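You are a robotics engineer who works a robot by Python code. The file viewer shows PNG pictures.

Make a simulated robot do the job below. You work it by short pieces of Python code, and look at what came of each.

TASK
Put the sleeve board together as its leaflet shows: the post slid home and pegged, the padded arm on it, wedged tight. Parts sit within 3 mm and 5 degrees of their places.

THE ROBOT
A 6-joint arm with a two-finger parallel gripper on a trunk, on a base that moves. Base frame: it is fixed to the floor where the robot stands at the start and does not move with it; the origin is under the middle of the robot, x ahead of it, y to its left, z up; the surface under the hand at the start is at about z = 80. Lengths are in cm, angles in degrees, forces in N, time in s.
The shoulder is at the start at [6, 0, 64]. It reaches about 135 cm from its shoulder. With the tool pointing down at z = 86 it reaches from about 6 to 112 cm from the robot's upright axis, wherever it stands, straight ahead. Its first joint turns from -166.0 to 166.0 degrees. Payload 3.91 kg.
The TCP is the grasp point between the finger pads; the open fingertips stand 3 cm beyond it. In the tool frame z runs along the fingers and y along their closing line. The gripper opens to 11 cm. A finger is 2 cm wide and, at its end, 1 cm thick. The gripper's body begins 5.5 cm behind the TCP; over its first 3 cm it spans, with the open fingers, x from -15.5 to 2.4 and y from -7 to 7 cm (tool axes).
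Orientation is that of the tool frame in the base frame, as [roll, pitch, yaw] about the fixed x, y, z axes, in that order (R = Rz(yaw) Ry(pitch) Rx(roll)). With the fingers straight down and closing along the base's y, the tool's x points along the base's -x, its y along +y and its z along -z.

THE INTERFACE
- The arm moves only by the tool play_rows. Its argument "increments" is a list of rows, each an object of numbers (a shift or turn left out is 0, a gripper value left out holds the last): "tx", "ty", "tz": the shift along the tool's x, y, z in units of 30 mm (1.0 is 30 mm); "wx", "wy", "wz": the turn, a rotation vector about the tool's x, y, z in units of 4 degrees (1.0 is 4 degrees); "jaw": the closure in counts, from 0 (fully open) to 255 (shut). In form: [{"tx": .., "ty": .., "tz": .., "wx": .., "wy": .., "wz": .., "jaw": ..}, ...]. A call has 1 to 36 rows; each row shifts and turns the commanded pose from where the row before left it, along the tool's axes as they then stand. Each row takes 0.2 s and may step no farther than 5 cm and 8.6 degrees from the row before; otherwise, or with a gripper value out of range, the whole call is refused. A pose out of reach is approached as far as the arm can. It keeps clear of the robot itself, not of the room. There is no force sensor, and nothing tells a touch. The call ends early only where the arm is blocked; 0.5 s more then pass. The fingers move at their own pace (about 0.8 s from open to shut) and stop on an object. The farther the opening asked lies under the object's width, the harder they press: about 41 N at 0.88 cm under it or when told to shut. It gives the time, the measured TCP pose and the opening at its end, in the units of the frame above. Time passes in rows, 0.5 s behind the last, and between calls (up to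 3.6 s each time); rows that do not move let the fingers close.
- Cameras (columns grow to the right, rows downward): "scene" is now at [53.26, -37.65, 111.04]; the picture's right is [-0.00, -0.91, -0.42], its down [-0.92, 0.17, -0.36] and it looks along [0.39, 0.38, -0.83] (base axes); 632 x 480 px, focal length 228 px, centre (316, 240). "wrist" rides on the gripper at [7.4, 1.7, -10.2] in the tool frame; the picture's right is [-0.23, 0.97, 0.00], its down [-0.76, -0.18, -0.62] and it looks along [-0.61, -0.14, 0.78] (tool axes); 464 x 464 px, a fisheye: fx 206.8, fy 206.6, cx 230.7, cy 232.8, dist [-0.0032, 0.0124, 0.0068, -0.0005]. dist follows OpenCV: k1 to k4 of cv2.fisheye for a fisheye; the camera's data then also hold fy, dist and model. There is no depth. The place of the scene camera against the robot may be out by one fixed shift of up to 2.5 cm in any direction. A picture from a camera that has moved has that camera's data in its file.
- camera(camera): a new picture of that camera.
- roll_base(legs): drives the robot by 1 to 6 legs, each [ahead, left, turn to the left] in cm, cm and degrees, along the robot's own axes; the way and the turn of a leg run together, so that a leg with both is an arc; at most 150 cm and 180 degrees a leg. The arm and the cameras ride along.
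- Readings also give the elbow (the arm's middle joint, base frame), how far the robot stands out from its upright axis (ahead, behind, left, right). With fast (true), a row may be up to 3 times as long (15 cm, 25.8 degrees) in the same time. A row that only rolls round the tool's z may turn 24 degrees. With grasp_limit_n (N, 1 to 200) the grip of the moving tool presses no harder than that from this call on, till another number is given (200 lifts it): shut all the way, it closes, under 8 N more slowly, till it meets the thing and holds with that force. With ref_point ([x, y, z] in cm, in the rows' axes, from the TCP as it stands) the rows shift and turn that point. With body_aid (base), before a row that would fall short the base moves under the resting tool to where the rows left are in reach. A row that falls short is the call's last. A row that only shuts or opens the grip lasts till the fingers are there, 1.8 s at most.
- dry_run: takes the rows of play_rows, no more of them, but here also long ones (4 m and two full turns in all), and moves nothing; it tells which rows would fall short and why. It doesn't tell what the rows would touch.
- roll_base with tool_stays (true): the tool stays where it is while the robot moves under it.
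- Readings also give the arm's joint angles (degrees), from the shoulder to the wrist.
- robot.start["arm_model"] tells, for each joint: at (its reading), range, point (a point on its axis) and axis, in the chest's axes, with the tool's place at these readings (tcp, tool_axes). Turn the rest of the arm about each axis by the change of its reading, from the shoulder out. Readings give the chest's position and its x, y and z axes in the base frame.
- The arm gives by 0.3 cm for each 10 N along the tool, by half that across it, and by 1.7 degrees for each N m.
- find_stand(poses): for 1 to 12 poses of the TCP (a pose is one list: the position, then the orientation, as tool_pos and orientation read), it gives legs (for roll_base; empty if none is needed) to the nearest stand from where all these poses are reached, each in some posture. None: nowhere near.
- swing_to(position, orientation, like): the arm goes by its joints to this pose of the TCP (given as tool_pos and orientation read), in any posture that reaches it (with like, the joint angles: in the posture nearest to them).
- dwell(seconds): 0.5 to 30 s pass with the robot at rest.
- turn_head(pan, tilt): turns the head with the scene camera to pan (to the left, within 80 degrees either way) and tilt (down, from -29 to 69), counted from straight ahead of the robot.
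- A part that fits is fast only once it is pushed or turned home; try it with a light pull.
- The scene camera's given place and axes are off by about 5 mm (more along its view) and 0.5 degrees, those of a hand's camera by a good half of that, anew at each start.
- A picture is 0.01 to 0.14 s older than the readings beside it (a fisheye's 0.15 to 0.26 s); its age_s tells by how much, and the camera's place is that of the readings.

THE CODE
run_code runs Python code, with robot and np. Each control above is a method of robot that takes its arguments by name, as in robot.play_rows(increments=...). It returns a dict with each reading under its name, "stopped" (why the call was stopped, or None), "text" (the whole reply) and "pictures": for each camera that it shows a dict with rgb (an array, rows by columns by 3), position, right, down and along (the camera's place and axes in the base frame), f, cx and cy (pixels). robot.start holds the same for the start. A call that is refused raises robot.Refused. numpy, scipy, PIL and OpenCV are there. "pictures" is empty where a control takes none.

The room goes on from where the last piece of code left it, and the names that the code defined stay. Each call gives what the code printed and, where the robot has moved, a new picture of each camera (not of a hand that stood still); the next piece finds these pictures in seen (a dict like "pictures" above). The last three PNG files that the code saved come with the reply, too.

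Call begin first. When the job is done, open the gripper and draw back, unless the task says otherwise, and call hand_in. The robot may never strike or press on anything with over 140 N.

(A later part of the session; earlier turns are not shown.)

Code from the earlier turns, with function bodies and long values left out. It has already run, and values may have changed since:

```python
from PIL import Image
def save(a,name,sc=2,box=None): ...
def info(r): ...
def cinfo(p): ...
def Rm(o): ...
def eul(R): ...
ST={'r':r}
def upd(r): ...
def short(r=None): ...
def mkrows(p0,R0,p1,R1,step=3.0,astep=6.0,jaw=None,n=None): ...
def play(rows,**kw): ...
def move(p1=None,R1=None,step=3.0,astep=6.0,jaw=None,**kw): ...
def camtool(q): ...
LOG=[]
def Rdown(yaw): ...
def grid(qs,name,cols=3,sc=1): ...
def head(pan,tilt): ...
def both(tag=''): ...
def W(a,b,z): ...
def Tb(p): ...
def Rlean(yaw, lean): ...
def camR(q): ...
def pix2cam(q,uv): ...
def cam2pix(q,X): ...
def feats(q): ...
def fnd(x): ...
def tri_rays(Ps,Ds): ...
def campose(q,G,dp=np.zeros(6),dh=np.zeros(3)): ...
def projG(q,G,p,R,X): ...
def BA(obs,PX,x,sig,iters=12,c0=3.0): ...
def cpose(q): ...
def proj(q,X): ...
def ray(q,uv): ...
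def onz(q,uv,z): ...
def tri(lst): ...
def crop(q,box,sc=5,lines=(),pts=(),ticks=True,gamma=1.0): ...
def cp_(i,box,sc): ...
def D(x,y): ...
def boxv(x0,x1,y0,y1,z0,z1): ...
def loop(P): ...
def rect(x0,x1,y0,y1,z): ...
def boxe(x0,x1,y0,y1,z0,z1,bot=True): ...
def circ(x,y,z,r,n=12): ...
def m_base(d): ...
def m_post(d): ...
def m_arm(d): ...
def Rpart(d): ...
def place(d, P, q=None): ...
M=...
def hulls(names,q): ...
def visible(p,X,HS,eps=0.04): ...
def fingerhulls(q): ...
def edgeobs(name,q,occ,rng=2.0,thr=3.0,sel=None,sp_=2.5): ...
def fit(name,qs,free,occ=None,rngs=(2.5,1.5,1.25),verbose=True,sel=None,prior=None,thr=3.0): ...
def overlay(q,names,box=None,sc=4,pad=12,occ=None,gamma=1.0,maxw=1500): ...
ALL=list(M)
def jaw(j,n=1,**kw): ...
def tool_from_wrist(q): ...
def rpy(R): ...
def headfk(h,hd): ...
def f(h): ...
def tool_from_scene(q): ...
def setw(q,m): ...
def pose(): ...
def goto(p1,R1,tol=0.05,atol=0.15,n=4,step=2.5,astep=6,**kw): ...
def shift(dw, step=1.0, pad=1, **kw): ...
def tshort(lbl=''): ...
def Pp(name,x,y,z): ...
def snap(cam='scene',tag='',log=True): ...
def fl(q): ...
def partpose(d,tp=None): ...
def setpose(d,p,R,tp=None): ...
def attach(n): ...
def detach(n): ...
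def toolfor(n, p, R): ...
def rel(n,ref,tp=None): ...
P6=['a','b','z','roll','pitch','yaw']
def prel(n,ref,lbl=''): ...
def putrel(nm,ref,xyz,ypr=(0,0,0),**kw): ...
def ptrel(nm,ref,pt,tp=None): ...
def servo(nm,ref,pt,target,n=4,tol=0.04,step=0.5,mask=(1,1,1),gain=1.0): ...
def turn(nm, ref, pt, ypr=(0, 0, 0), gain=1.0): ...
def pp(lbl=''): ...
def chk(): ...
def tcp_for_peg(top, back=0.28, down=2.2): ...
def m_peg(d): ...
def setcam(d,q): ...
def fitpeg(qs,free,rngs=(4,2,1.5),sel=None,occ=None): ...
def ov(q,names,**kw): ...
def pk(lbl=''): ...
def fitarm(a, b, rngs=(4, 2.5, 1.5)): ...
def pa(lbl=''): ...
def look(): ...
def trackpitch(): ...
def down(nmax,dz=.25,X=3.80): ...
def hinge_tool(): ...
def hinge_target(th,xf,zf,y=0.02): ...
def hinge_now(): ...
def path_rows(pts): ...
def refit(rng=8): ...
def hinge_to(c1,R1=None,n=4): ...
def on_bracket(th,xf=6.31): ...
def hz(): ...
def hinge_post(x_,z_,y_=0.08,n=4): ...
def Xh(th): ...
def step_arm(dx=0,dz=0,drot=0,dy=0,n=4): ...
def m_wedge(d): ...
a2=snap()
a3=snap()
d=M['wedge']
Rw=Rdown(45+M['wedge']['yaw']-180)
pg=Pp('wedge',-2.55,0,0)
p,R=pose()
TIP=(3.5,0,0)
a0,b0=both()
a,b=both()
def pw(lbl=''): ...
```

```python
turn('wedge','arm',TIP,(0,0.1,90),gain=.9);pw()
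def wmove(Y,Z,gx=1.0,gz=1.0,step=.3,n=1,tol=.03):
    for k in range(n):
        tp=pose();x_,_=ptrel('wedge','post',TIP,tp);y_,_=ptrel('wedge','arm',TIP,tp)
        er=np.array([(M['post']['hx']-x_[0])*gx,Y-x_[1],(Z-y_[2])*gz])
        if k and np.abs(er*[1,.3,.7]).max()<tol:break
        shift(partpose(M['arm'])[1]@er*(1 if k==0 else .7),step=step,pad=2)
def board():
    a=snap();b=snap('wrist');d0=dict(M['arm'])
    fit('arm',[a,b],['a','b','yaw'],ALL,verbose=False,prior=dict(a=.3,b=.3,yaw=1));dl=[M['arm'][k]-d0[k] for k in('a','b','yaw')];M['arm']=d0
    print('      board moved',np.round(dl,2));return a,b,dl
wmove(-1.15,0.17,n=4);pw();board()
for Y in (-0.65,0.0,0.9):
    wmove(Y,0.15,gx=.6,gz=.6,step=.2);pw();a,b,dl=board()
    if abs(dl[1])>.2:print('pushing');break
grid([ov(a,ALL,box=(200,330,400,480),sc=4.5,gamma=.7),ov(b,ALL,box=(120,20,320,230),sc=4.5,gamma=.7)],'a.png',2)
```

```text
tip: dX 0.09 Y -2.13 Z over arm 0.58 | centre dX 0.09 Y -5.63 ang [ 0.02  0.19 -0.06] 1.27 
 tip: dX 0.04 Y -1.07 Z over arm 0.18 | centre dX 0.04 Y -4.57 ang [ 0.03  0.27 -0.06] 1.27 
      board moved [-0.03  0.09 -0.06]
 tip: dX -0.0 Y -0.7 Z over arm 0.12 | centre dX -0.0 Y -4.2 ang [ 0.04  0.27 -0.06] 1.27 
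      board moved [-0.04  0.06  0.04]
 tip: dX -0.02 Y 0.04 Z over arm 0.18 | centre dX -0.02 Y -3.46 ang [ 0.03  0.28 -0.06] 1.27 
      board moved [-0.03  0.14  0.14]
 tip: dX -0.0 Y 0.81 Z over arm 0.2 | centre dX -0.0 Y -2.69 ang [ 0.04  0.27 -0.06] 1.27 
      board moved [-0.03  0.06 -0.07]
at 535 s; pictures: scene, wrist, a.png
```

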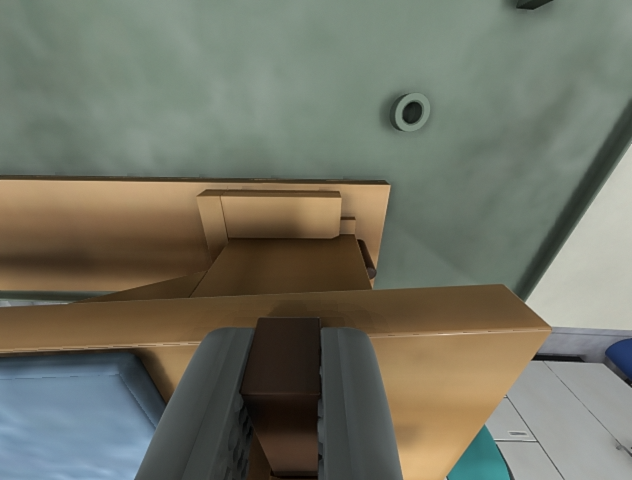

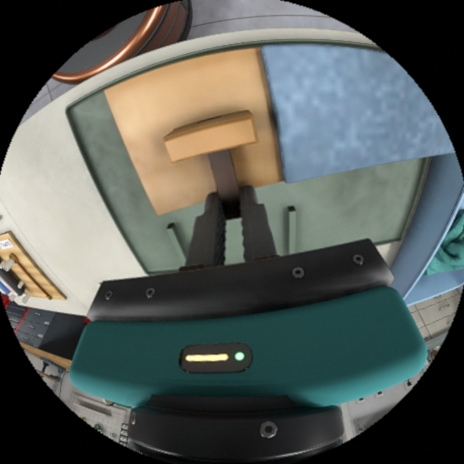

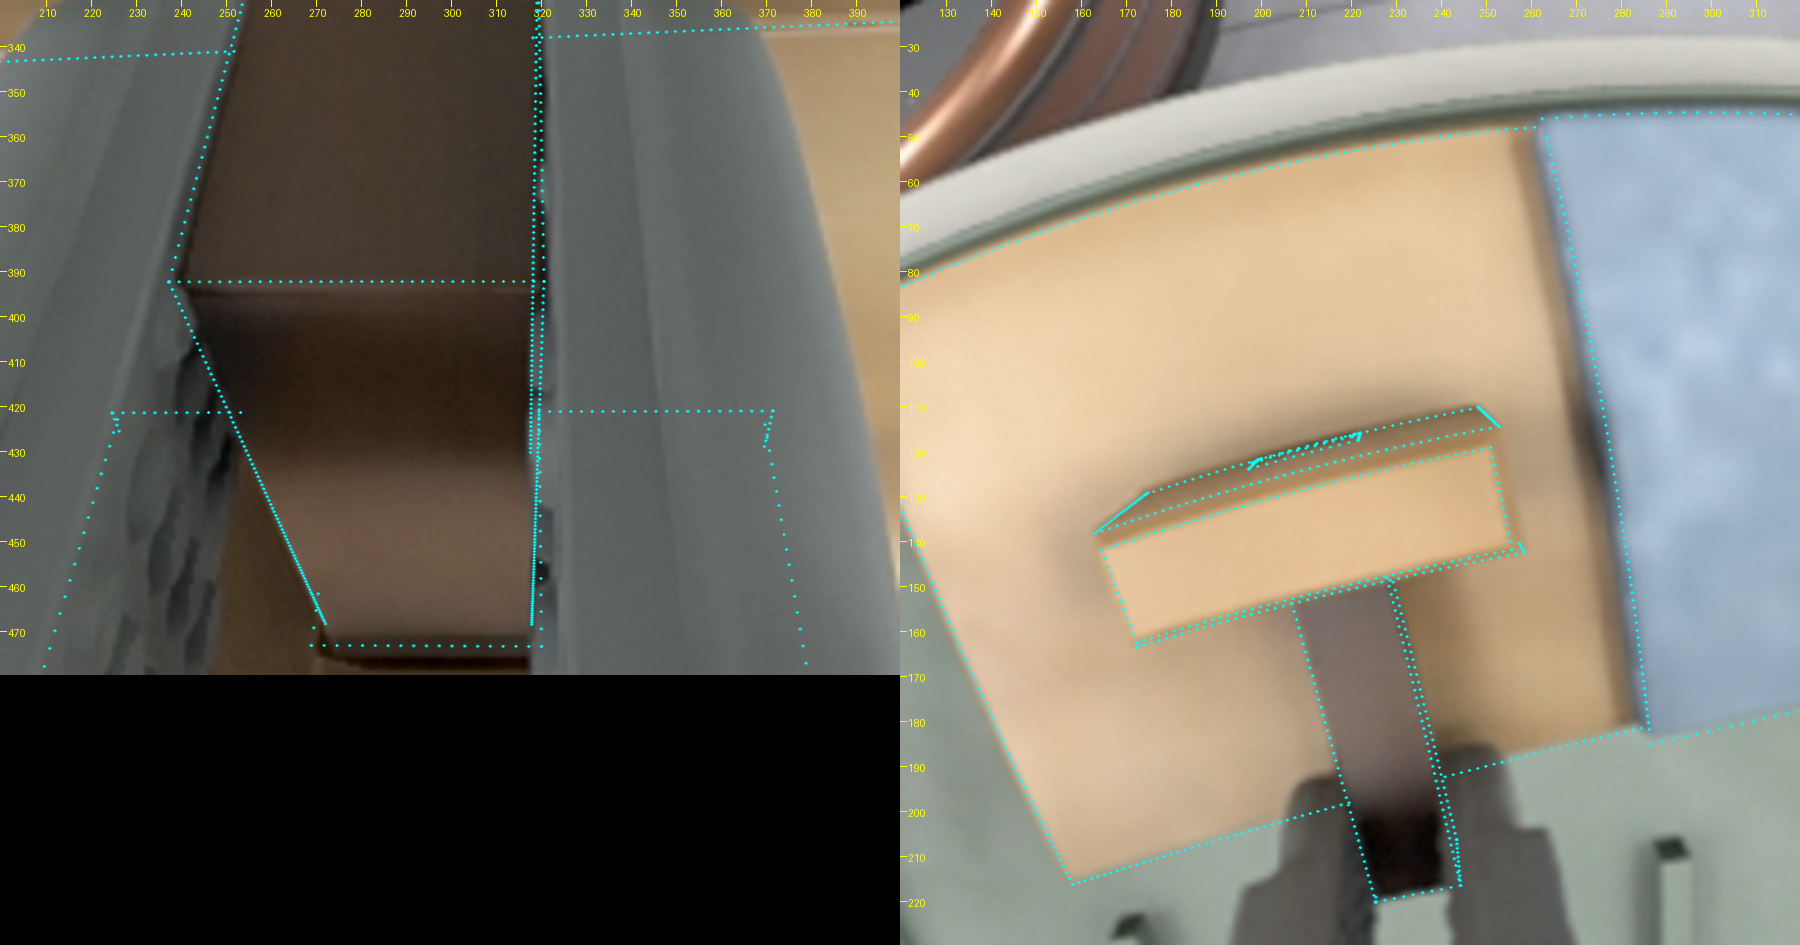

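```python
for Y,Z in ((1.6,.08),(2.3,.03),(2.8,.0),(3.1,0),(3.35,0),(3.6,0),(3.85,0)):
    wmove(Y,Z,gx=.4,gz=.7 if Y<3 else 0,step=.2);pw();a,b,dl=board()
    if dl[1]>.3:print('pushing');break
grid([ov(a,ALL,box=(200,330,400,480),sc=4.5,gamma=.7),ov(b,ALL,box=(120,60,320,240),sc=4.5,gamma=.7)],'a.png',2)
```

```text
tip: dX -0.08 Y 1.6 Z over arm 0.09 | centre dX -0.08 Y -1.9 ang [ 0.04  0.27 -0.06] 1.27 
      board moved [-0.02  0.03 -0.12]
 tip: dX 0.02 Y 2.39 Z over arm 0.05 | centre dX 0.02 Y -1.11 ang [ 0.03  0.28 -0.06] 1.27 
      board moved [-0.03  0.04 -0.09]
 tip: dX 0.03 Y 2.78 Z over arm -0.02 | centre dX 0.03 Y -0.72 ang [ 0.05  0.26 -0.06] 1.27 
      board moved [-0.01  0.03 -0.08]
 tip: dX -0.03 Y 3.15 Z over arm 0.01 | centre dX -0.03 Y -0.35 ang [ 0.04  0.27 -0.06] 1.27 
      board moved [-0.04  0.05 -0.08]
 tip: dX 0.02 Y 3.26 Z over arm -0.01 | centre dX 0.02 Y -0.24 ang [ 0.04  0.26 -0.06] 1.27 
      board moved [-0.02  0.04 -0.07]
 tip: dX -0.0 Y 3.65 Z over arm -0.03 | centre dX -0.0 Y 0.15 ang [ 0.03  0.25 -0.07] 1.27 
      board moved [-0.03  0.04 -0.08]
 tip: dX 0.02 Y 3.79 Z over arm -0.04 | centre dX 0.02 Y 0.29 ang [ 0.06  0.38 -0.07] 1.27 
      board moved [-0.02  0.04 -0.16]
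at 542 s; pictures: scene, wrist, a.png
```

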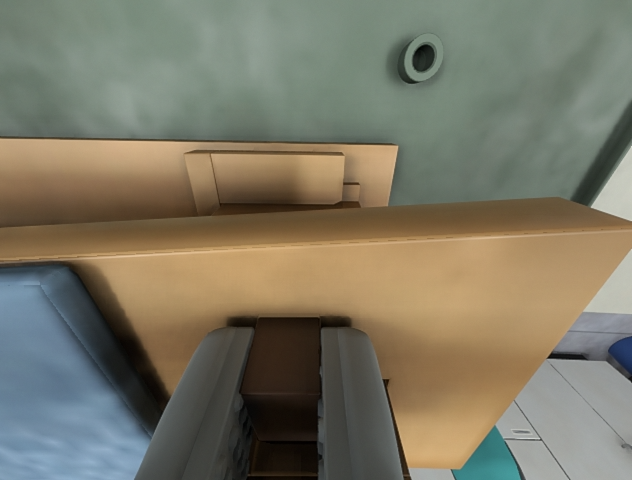

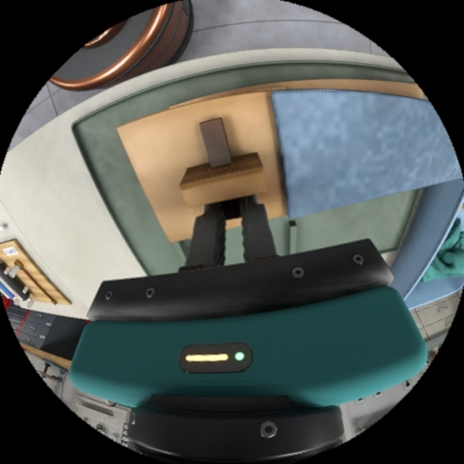

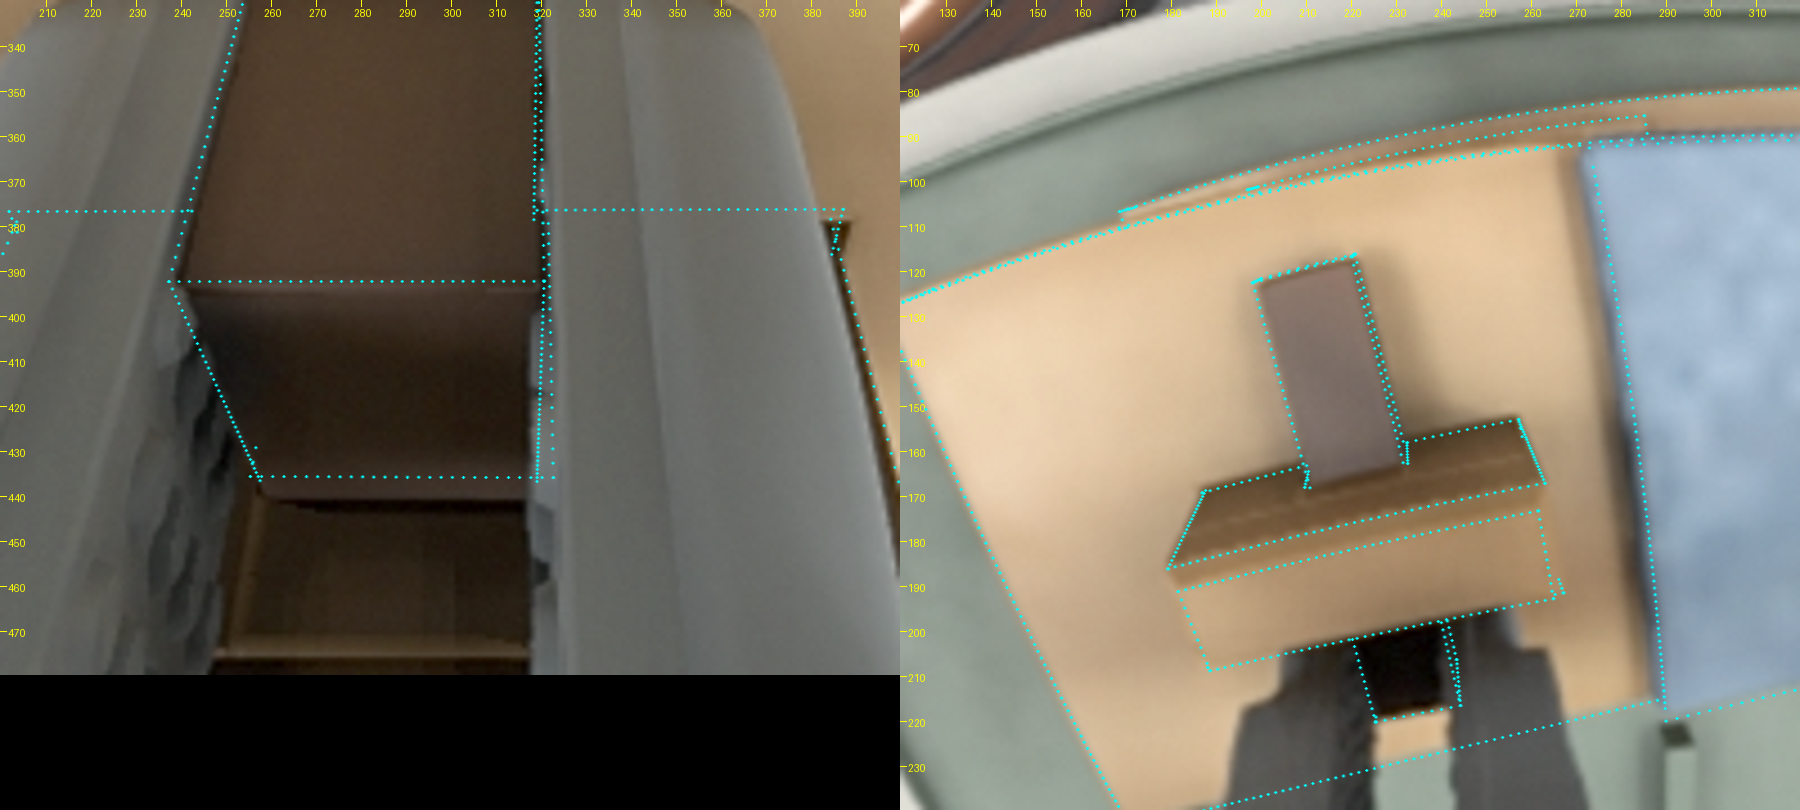

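```python
ims=[]
for Y in (3.95,4.1):
    wmove(Y,0,gx=.3,gz=0,step=.15);pw();a,b,dl=board();ims.append(crop(a,(235,385,335,480),6,gamma=.5))
    if dl[1]>.2:print('pushing');break
ims.append(ov(b,ALL,box=(150,100,290,230),sc=4.4,gamma=.7))
grid(ims,'a.png',3)
```

```text
tip: dX 0.03 Y 3.95 Z over arm -0.04 | centre dX 0.03 Y 0.45 ang [ 0.08  0.34 -0.08] 1.27 
      board moved [-0.03  0.16 -0.41]
 tip: dX 0.04 Y 4.1 Z over arm -0.04 | centre dX 0.03 Y 0.6 ang [ 0.1   0.34 -0.14] 1.27 
      board moved [-0.04  0.26 -0.87]
pushing
at 544 s; pictures: scene, wrist, a.png
```

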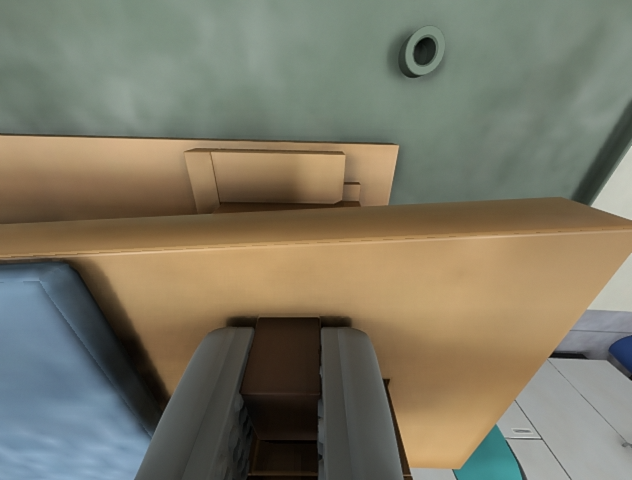

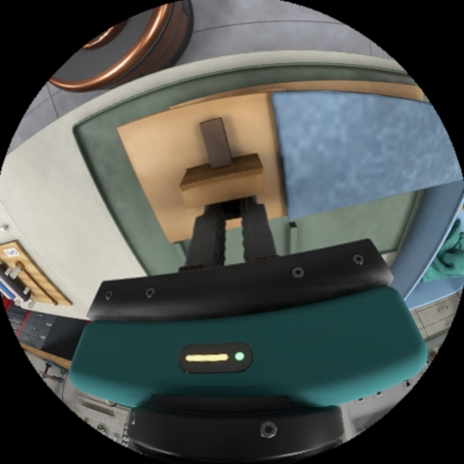

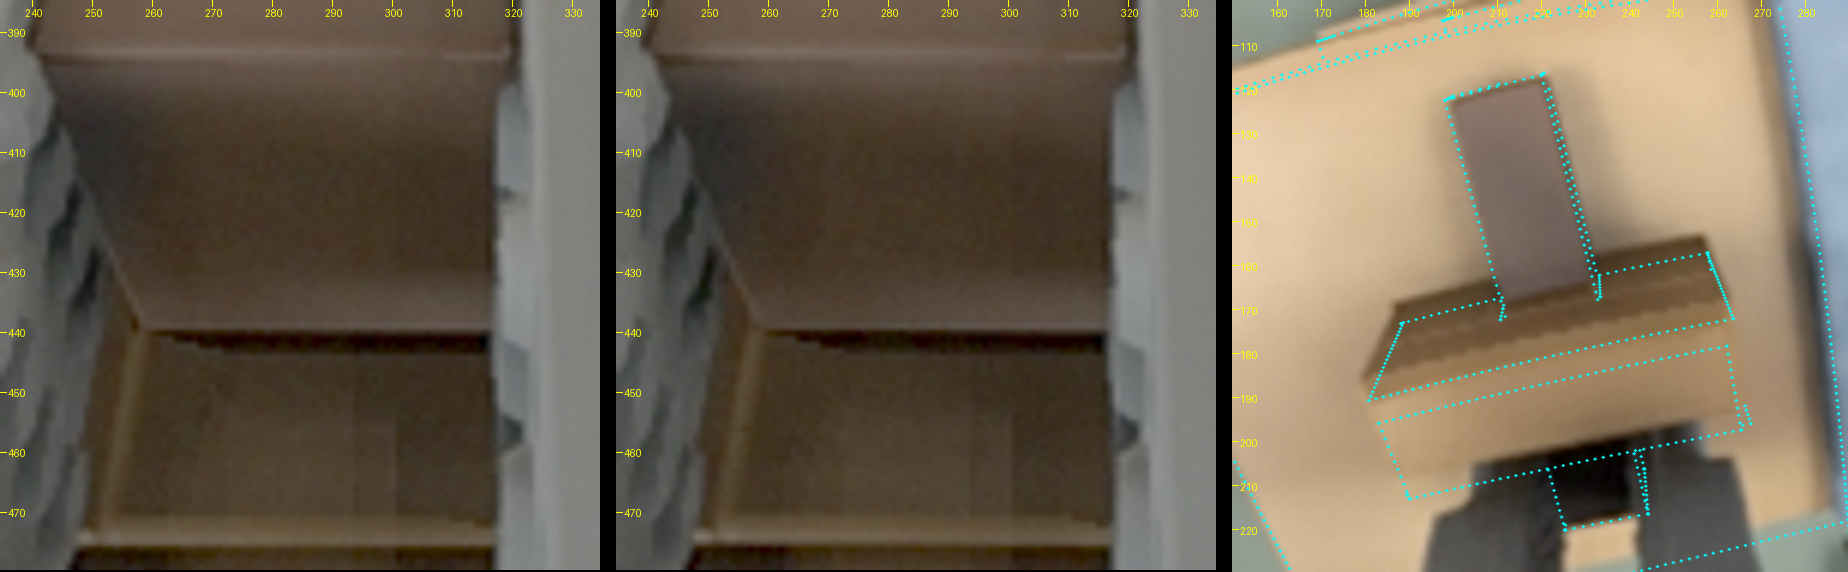

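```python
save(crop(LOG[39],(325,398,385,452),22),'a.png',1)
save(crop(LOG[39],(185,382,225,418),28,gamma=.8),'b.png',1)
```

```text
at 544 s; pictures: a.png, b.png
```

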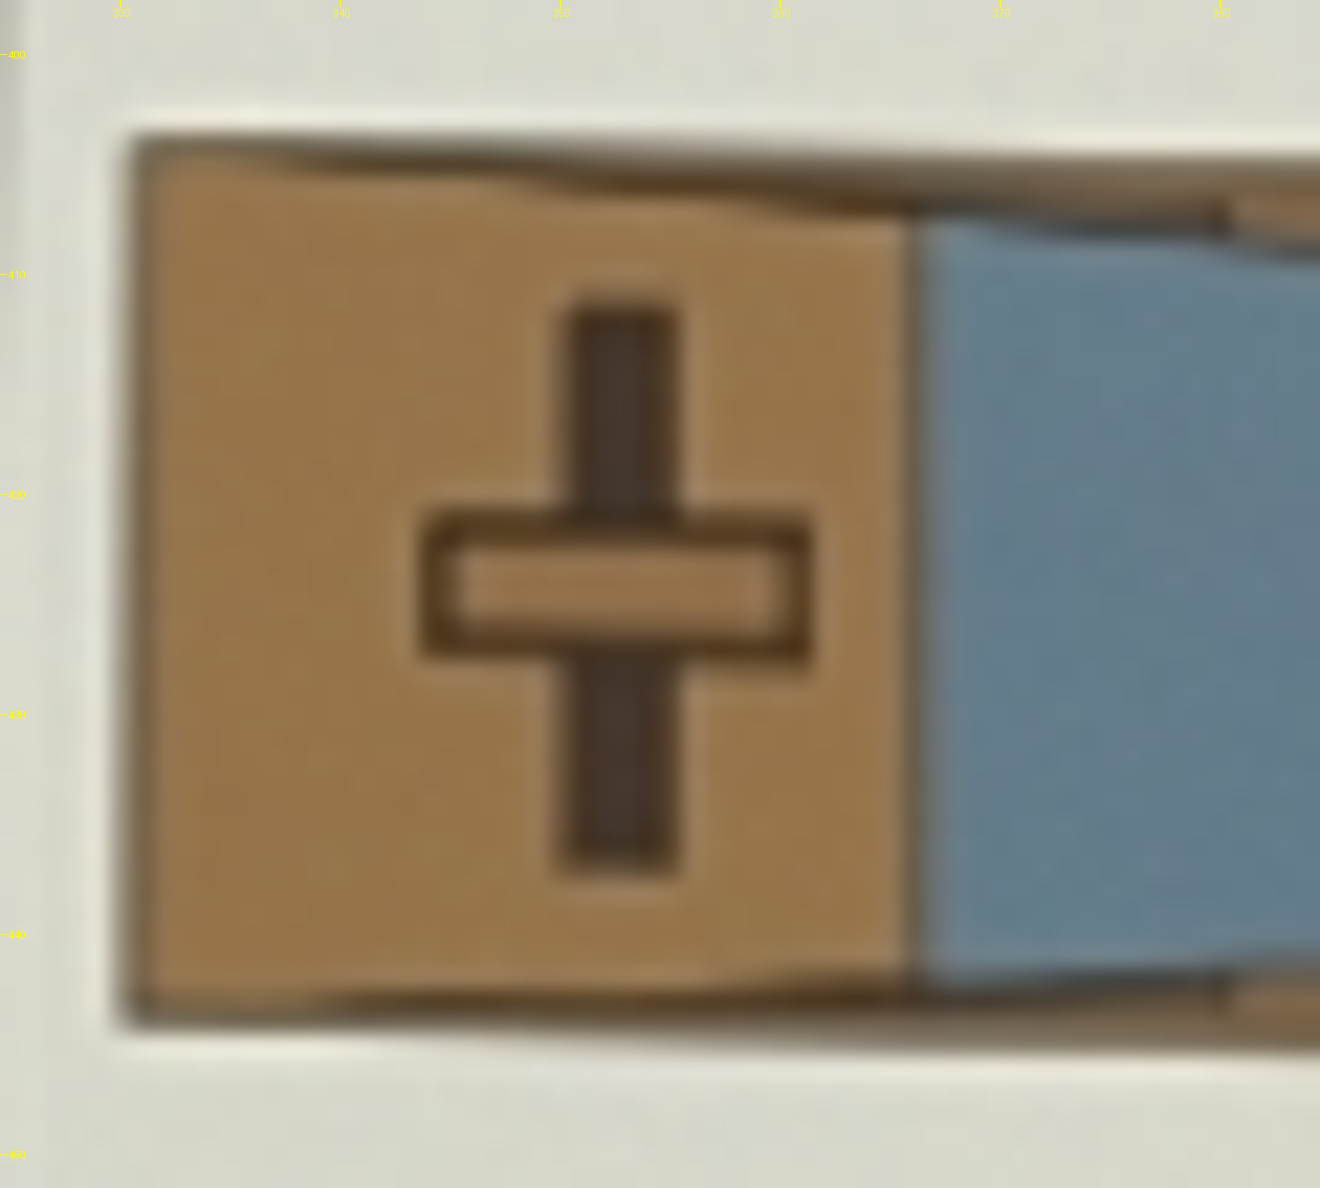

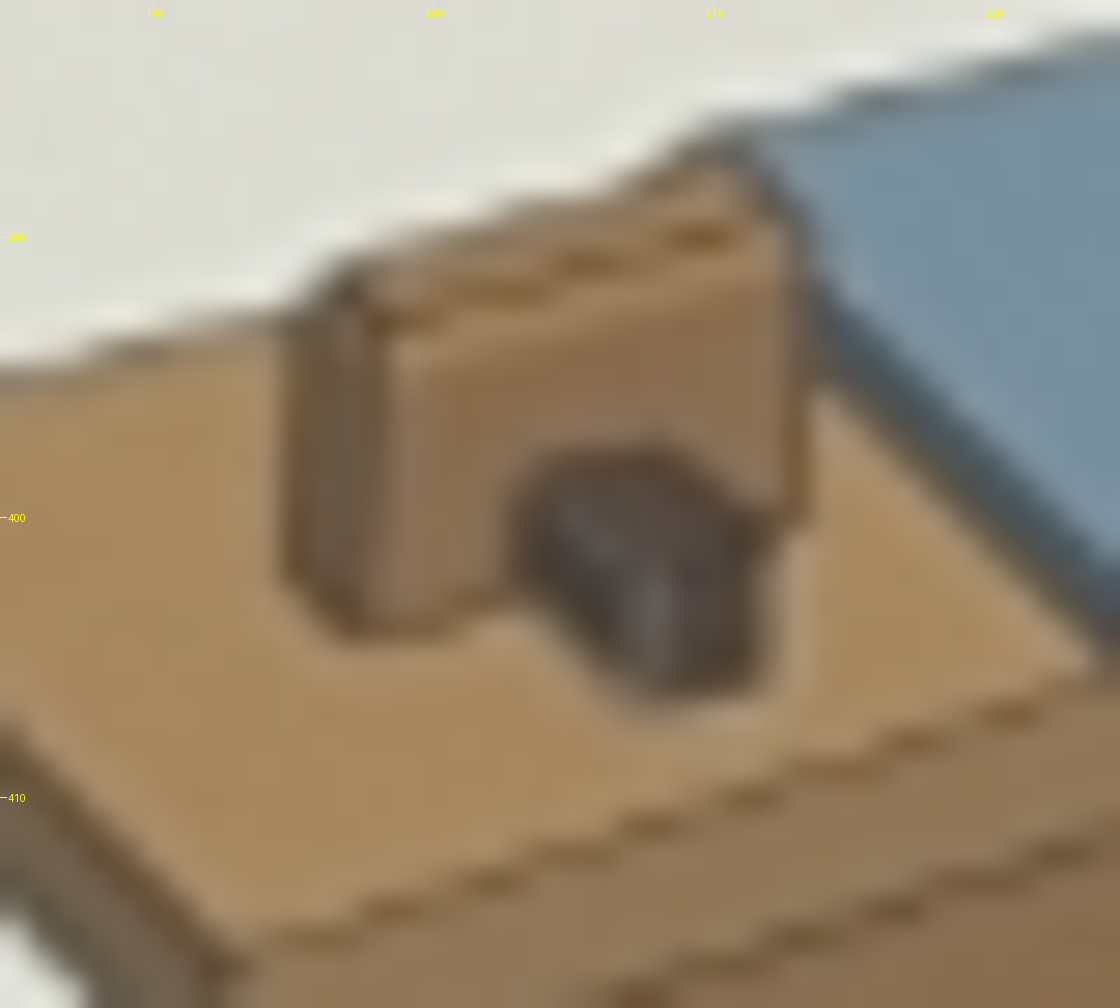

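```python
import inspect
q=LOG[39];print(q['cam'],q['rgb'].shape)
save(q['rgb'],'leaf.png',sc=2.5)
a,b=LOG[-2],LOG[-1];print(a['cam'],b['cam'])
a=snap();b=snap('wrist')
save(a['rgb'],'s.png',sc=2);save(b['rgb'],'w.png',sc=2.5)
pw()
```

```text
scene (480, 632, 3)
scene wrist
 tip: dX 0.04 Y 4.1 Z over arm -0.04 | centre dX 0.03 Y 0.6 ang [ 0.1   0.34 -0.14] 1.27
at 544 s; pictures: leaf.png, s.png, w.png
```

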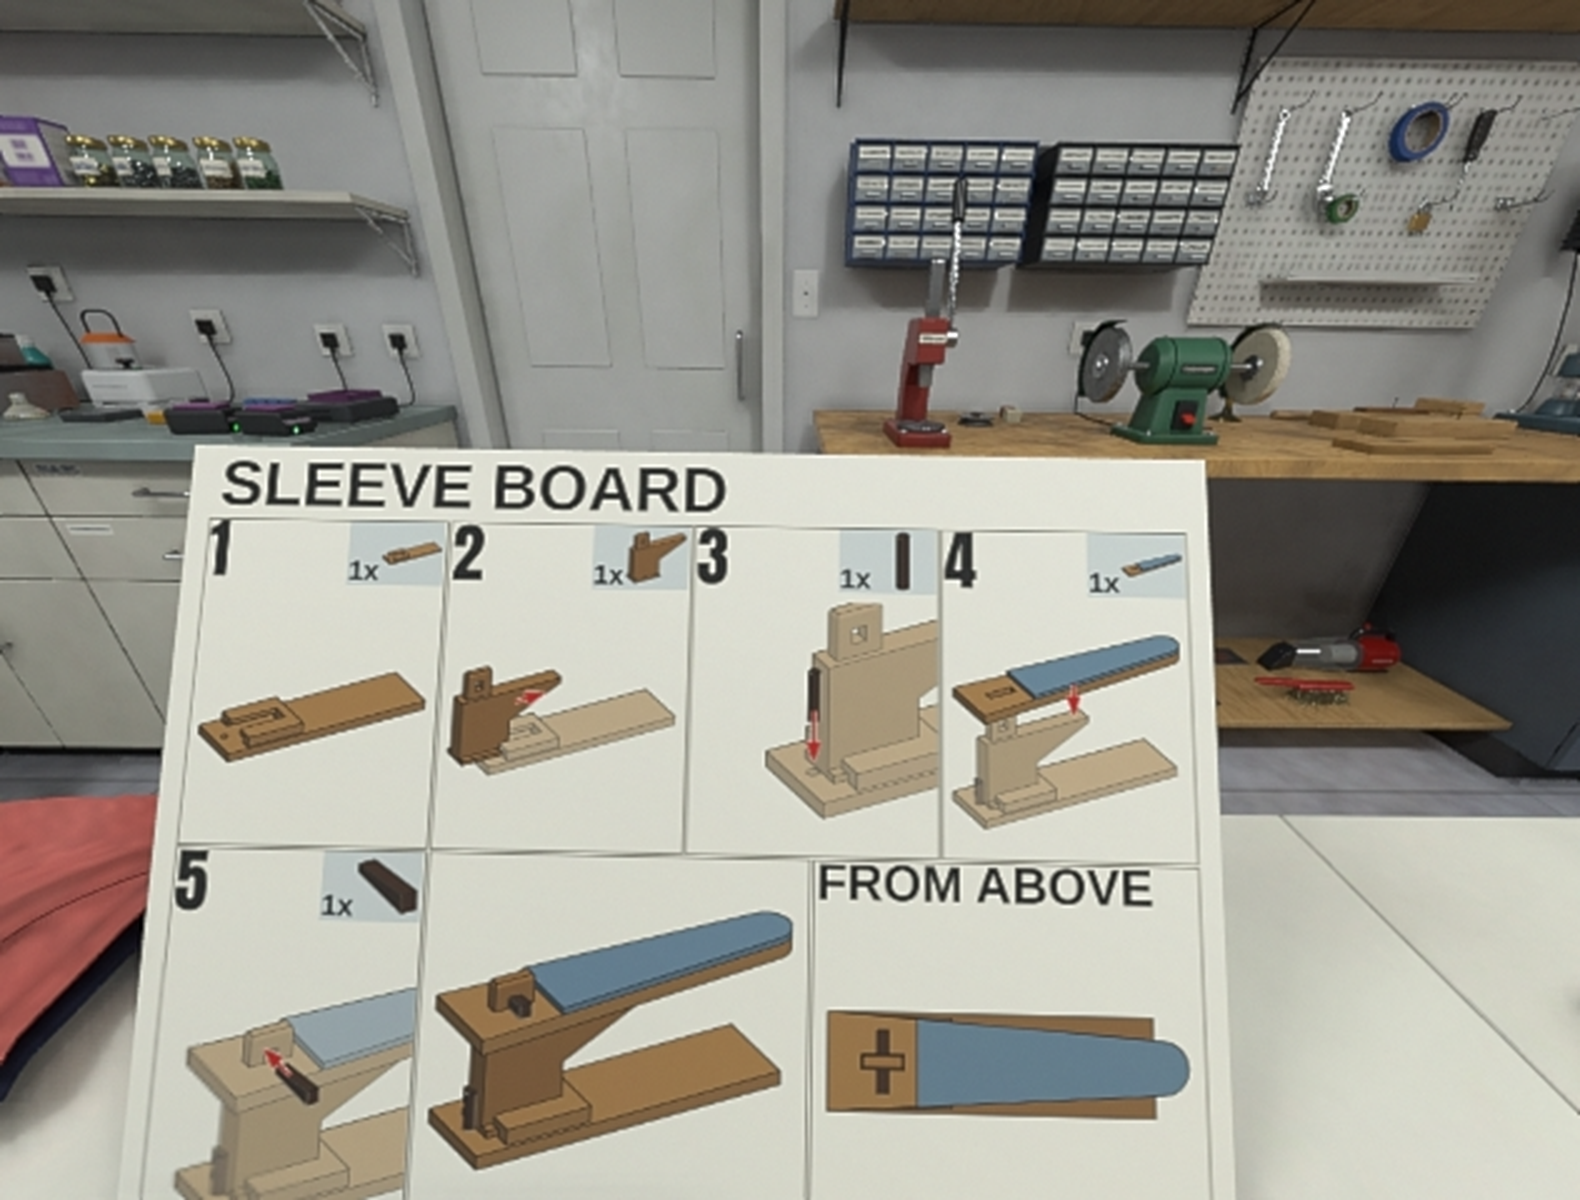

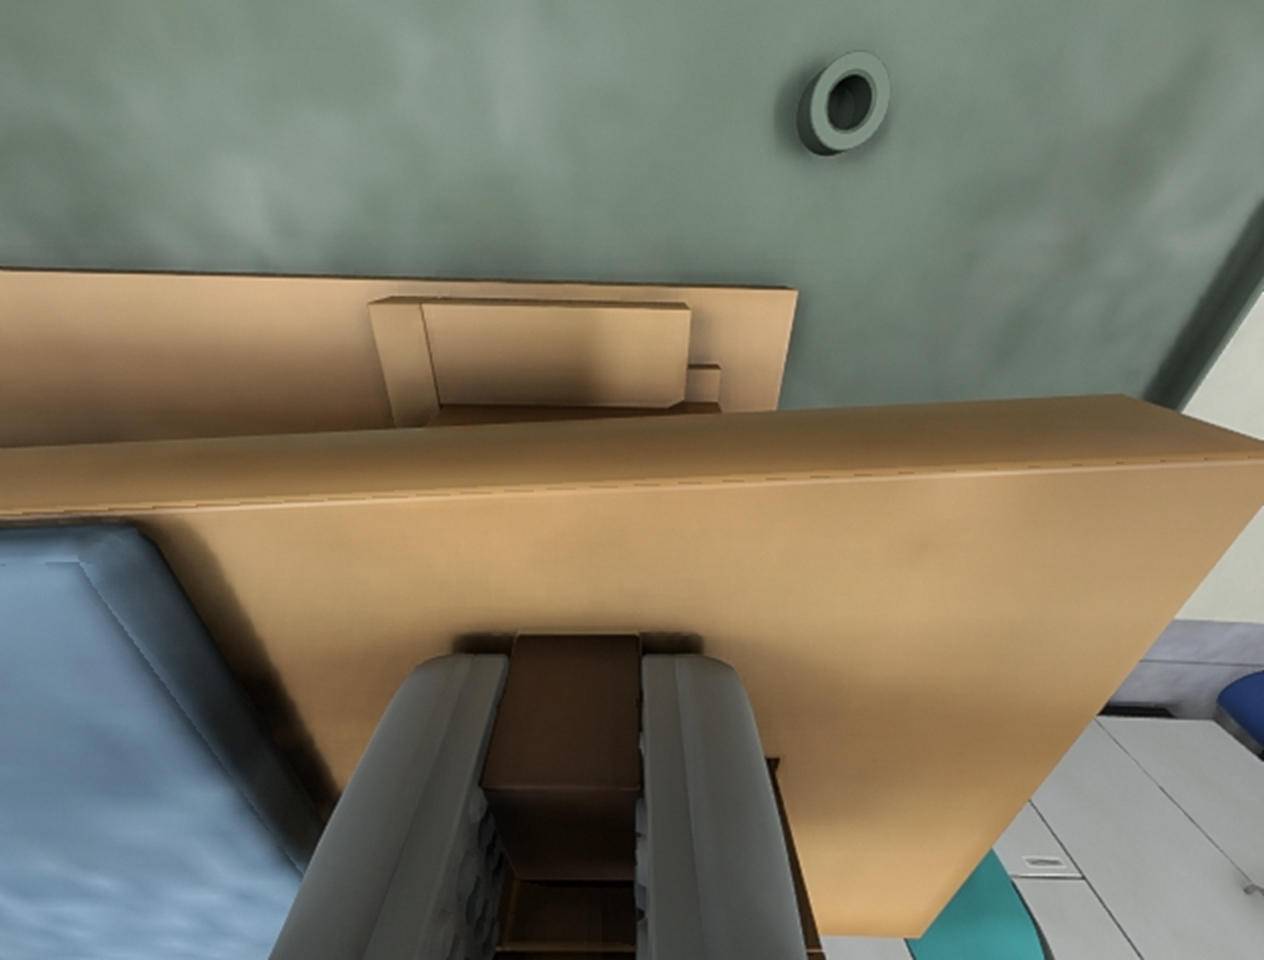

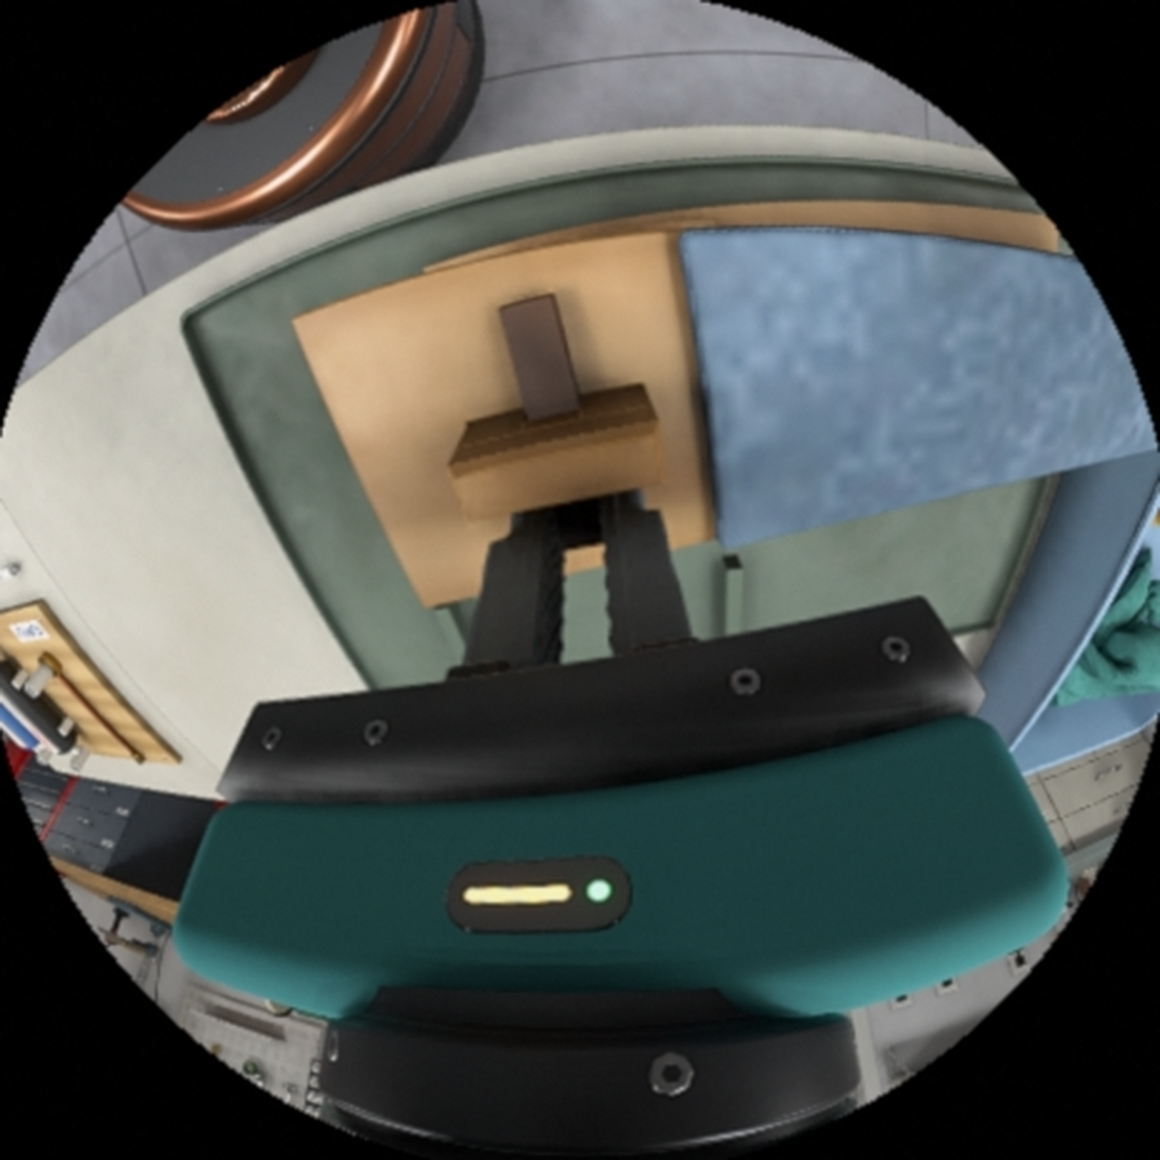

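```python
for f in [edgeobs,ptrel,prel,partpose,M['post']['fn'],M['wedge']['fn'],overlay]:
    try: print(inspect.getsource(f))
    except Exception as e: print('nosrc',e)
for n in ('post','arm','wedge','base','peg'): print(n,{k:(round(v,3) if isinstance(v,float) else v) for k,v in M[n].items() if k!='fn'})
print(TIP)
Image.fromarray(crop(a,(200,370,380,480),sc=7,gamma=.5)).save('c1.png')
Image.fromarray(crop(b,(160,100,290,230),sc=8,gamma=.7)).save('c2.png')
```

```text
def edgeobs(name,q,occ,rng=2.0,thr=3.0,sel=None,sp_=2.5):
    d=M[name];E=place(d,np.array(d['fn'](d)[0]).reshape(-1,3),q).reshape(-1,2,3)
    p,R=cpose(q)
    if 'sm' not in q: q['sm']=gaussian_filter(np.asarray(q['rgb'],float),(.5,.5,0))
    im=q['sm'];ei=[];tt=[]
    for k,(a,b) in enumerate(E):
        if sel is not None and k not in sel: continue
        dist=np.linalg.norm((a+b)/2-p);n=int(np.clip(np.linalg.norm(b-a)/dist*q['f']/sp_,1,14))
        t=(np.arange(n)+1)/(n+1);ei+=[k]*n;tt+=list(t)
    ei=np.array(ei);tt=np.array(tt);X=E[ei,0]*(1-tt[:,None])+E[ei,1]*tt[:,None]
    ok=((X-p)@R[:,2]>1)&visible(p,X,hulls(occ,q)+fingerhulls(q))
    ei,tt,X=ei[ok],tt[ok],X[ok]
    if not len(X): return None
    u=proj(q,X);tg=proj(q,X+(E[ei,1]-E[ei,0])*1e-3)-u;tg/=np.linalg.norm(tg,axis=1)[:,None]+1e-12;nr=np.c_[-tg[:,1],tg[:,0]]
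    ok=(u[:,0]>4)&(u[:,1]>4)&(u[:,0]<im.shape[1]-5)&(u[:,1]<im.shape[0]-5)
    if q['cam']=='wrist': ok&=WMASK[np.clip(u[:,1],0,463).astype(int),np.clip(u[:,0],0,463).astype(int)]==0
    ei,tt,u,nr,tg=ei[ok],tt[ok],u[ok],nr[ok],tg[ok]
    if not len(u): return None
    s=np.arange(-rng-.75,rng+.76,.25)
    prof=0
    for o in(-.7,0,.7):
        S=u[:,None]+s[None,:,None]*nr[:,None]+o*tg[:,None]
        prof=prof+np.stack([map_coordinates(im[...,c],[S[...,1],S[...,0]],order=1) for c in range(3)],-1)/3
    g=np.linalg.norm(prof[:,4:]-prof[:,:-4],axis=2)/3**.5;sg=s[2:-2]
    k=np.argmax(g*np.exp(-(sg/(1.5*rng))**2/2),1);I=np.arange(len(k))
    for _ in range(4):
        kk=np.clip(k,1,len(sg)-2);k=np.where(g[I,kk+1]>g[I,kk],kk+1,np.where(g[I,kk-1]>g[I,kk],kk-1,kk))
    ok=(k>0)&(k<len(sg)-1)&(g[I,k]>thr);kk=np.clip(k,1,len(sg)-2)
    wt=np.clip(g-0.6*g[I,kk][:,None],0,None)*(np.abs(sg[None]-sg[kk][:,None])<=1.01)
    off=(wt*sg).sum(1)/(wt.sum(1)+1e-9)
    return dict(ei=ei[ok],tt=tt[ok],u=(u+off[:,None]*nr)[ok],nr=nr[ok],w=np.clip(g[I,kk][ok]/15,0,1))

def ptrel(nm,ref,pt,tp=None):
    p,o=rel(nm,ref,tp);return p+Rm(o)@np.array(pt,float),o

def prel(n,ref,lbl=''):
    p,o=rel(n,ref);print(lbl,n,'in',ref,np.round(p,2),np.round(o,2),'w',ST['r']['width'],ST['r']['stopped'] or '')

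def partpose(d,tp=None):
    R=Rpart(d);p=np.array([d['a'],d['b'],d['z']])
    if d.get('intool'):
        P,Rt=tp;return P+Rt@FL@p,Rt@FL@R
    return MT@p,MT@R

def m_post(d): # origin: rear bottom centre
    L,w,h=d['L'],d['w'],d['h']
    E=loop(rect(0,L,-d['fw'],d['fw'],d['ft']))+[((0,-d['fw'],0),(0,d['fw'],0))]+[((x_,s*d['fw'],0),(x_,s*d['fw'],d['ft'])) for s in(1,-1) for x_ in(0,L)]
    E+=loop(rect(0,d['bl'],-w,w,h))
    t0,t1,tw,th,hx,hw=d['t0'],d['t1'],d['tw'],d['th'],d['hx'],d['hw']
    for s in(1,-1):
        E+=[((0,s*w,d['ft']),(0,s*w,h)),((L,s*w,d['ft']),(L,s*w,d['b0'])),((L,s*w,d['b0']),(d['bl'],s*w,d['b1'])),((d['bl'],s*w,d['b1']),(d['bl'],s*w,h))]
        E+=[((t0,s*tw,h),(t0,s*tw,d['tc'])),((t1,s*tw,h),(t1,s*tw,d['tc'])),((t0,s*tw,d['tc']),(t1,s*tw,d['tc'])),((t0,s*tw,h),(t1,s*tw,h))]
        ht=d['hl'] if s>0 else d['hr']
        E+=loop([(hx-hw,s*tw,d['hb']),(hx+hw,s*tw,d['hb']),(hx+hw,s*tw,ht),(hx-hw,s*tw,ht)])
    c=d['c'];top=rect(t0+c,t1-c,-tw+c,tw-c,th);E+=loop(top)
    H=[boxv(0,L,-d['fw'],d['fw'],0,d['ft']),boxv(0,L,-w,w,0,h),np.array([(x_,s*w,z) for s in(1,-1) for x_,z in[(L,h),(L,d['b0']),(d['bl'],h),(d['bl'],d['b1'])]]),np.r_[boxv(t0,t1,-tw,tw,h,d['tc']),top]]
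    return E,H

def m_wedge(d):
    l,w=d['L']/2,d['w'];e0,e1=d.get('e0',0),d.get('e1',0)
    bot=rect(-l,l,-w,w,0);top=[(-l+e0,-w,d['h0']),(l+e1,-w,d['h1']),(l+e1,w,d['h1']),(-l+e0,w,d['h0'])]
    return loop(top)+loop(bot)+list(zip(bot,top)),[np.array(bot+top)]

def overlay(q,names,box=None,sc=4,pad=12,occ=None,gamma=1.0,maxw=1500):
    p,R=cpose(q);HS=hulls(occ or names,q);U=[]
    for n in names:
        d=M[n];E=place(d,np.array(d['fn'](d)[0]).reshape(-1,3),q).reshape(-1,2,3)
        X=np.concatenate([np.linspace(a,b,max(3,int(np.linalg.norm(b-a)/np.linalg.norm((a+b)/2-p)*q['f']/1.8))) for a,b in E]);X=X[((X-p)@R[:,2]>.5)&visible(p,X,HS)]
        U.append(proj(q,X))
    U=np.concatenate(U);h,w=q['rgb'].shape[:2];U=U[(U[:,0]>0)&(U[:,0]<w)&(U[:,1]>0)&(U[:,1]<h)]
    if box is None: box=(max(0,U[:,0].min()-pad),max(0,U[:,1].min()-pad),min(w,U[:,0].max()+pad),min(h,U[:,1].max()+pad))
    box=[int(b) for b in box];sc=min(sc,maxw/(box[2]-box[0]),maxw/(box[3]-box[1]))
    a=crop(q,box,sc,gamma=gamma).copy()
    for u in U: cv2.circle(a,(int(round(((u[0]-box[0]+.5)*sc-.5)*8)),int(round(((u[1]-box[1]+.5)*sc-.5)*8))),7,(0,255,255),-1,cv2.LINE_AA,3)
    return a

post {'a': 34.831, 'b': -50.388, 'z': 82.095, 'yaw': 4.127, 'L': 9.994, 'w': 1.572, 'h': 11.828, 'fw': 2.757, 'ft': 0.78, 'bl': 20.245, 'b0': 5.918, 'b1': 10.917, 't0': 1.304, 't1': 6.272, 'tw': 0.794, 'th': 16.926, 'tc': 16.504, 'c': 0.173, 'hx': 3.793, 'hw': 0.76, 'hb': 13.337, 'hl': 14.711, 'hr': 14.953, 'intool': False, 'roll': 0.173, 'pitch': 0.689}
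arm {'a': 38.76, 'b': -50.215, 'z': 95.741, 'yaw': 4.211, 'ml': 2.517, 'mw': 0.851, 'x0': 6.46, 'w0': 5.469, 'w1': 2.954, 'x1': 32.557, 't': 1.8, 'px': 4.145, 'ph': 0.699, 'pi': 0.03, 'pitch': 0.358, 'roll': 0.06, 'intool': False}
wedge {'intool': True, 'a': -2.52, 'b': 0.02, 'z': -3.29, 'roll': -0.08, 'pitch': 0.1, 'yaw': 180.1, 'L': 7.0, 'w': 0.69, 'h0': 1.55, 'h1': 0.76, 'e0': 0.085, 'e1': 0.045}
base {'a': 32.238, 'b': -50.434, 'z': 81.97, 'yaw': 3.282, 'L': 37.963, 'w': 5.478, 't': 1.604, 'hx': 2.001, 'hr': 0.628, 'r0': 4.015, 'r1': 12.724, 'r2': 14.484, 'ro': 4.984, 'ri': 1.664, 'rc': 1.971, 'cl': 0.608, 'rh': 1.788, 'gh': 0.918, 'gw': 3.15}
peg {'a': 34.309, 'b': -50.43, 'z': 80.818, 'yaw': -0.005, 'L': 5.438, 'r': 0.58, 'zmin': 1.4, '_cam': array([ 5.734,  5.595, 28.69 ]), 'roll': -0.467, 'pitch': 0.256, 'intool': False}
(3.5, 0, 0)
at 544 s; pictures: c1.png, c2.png
```

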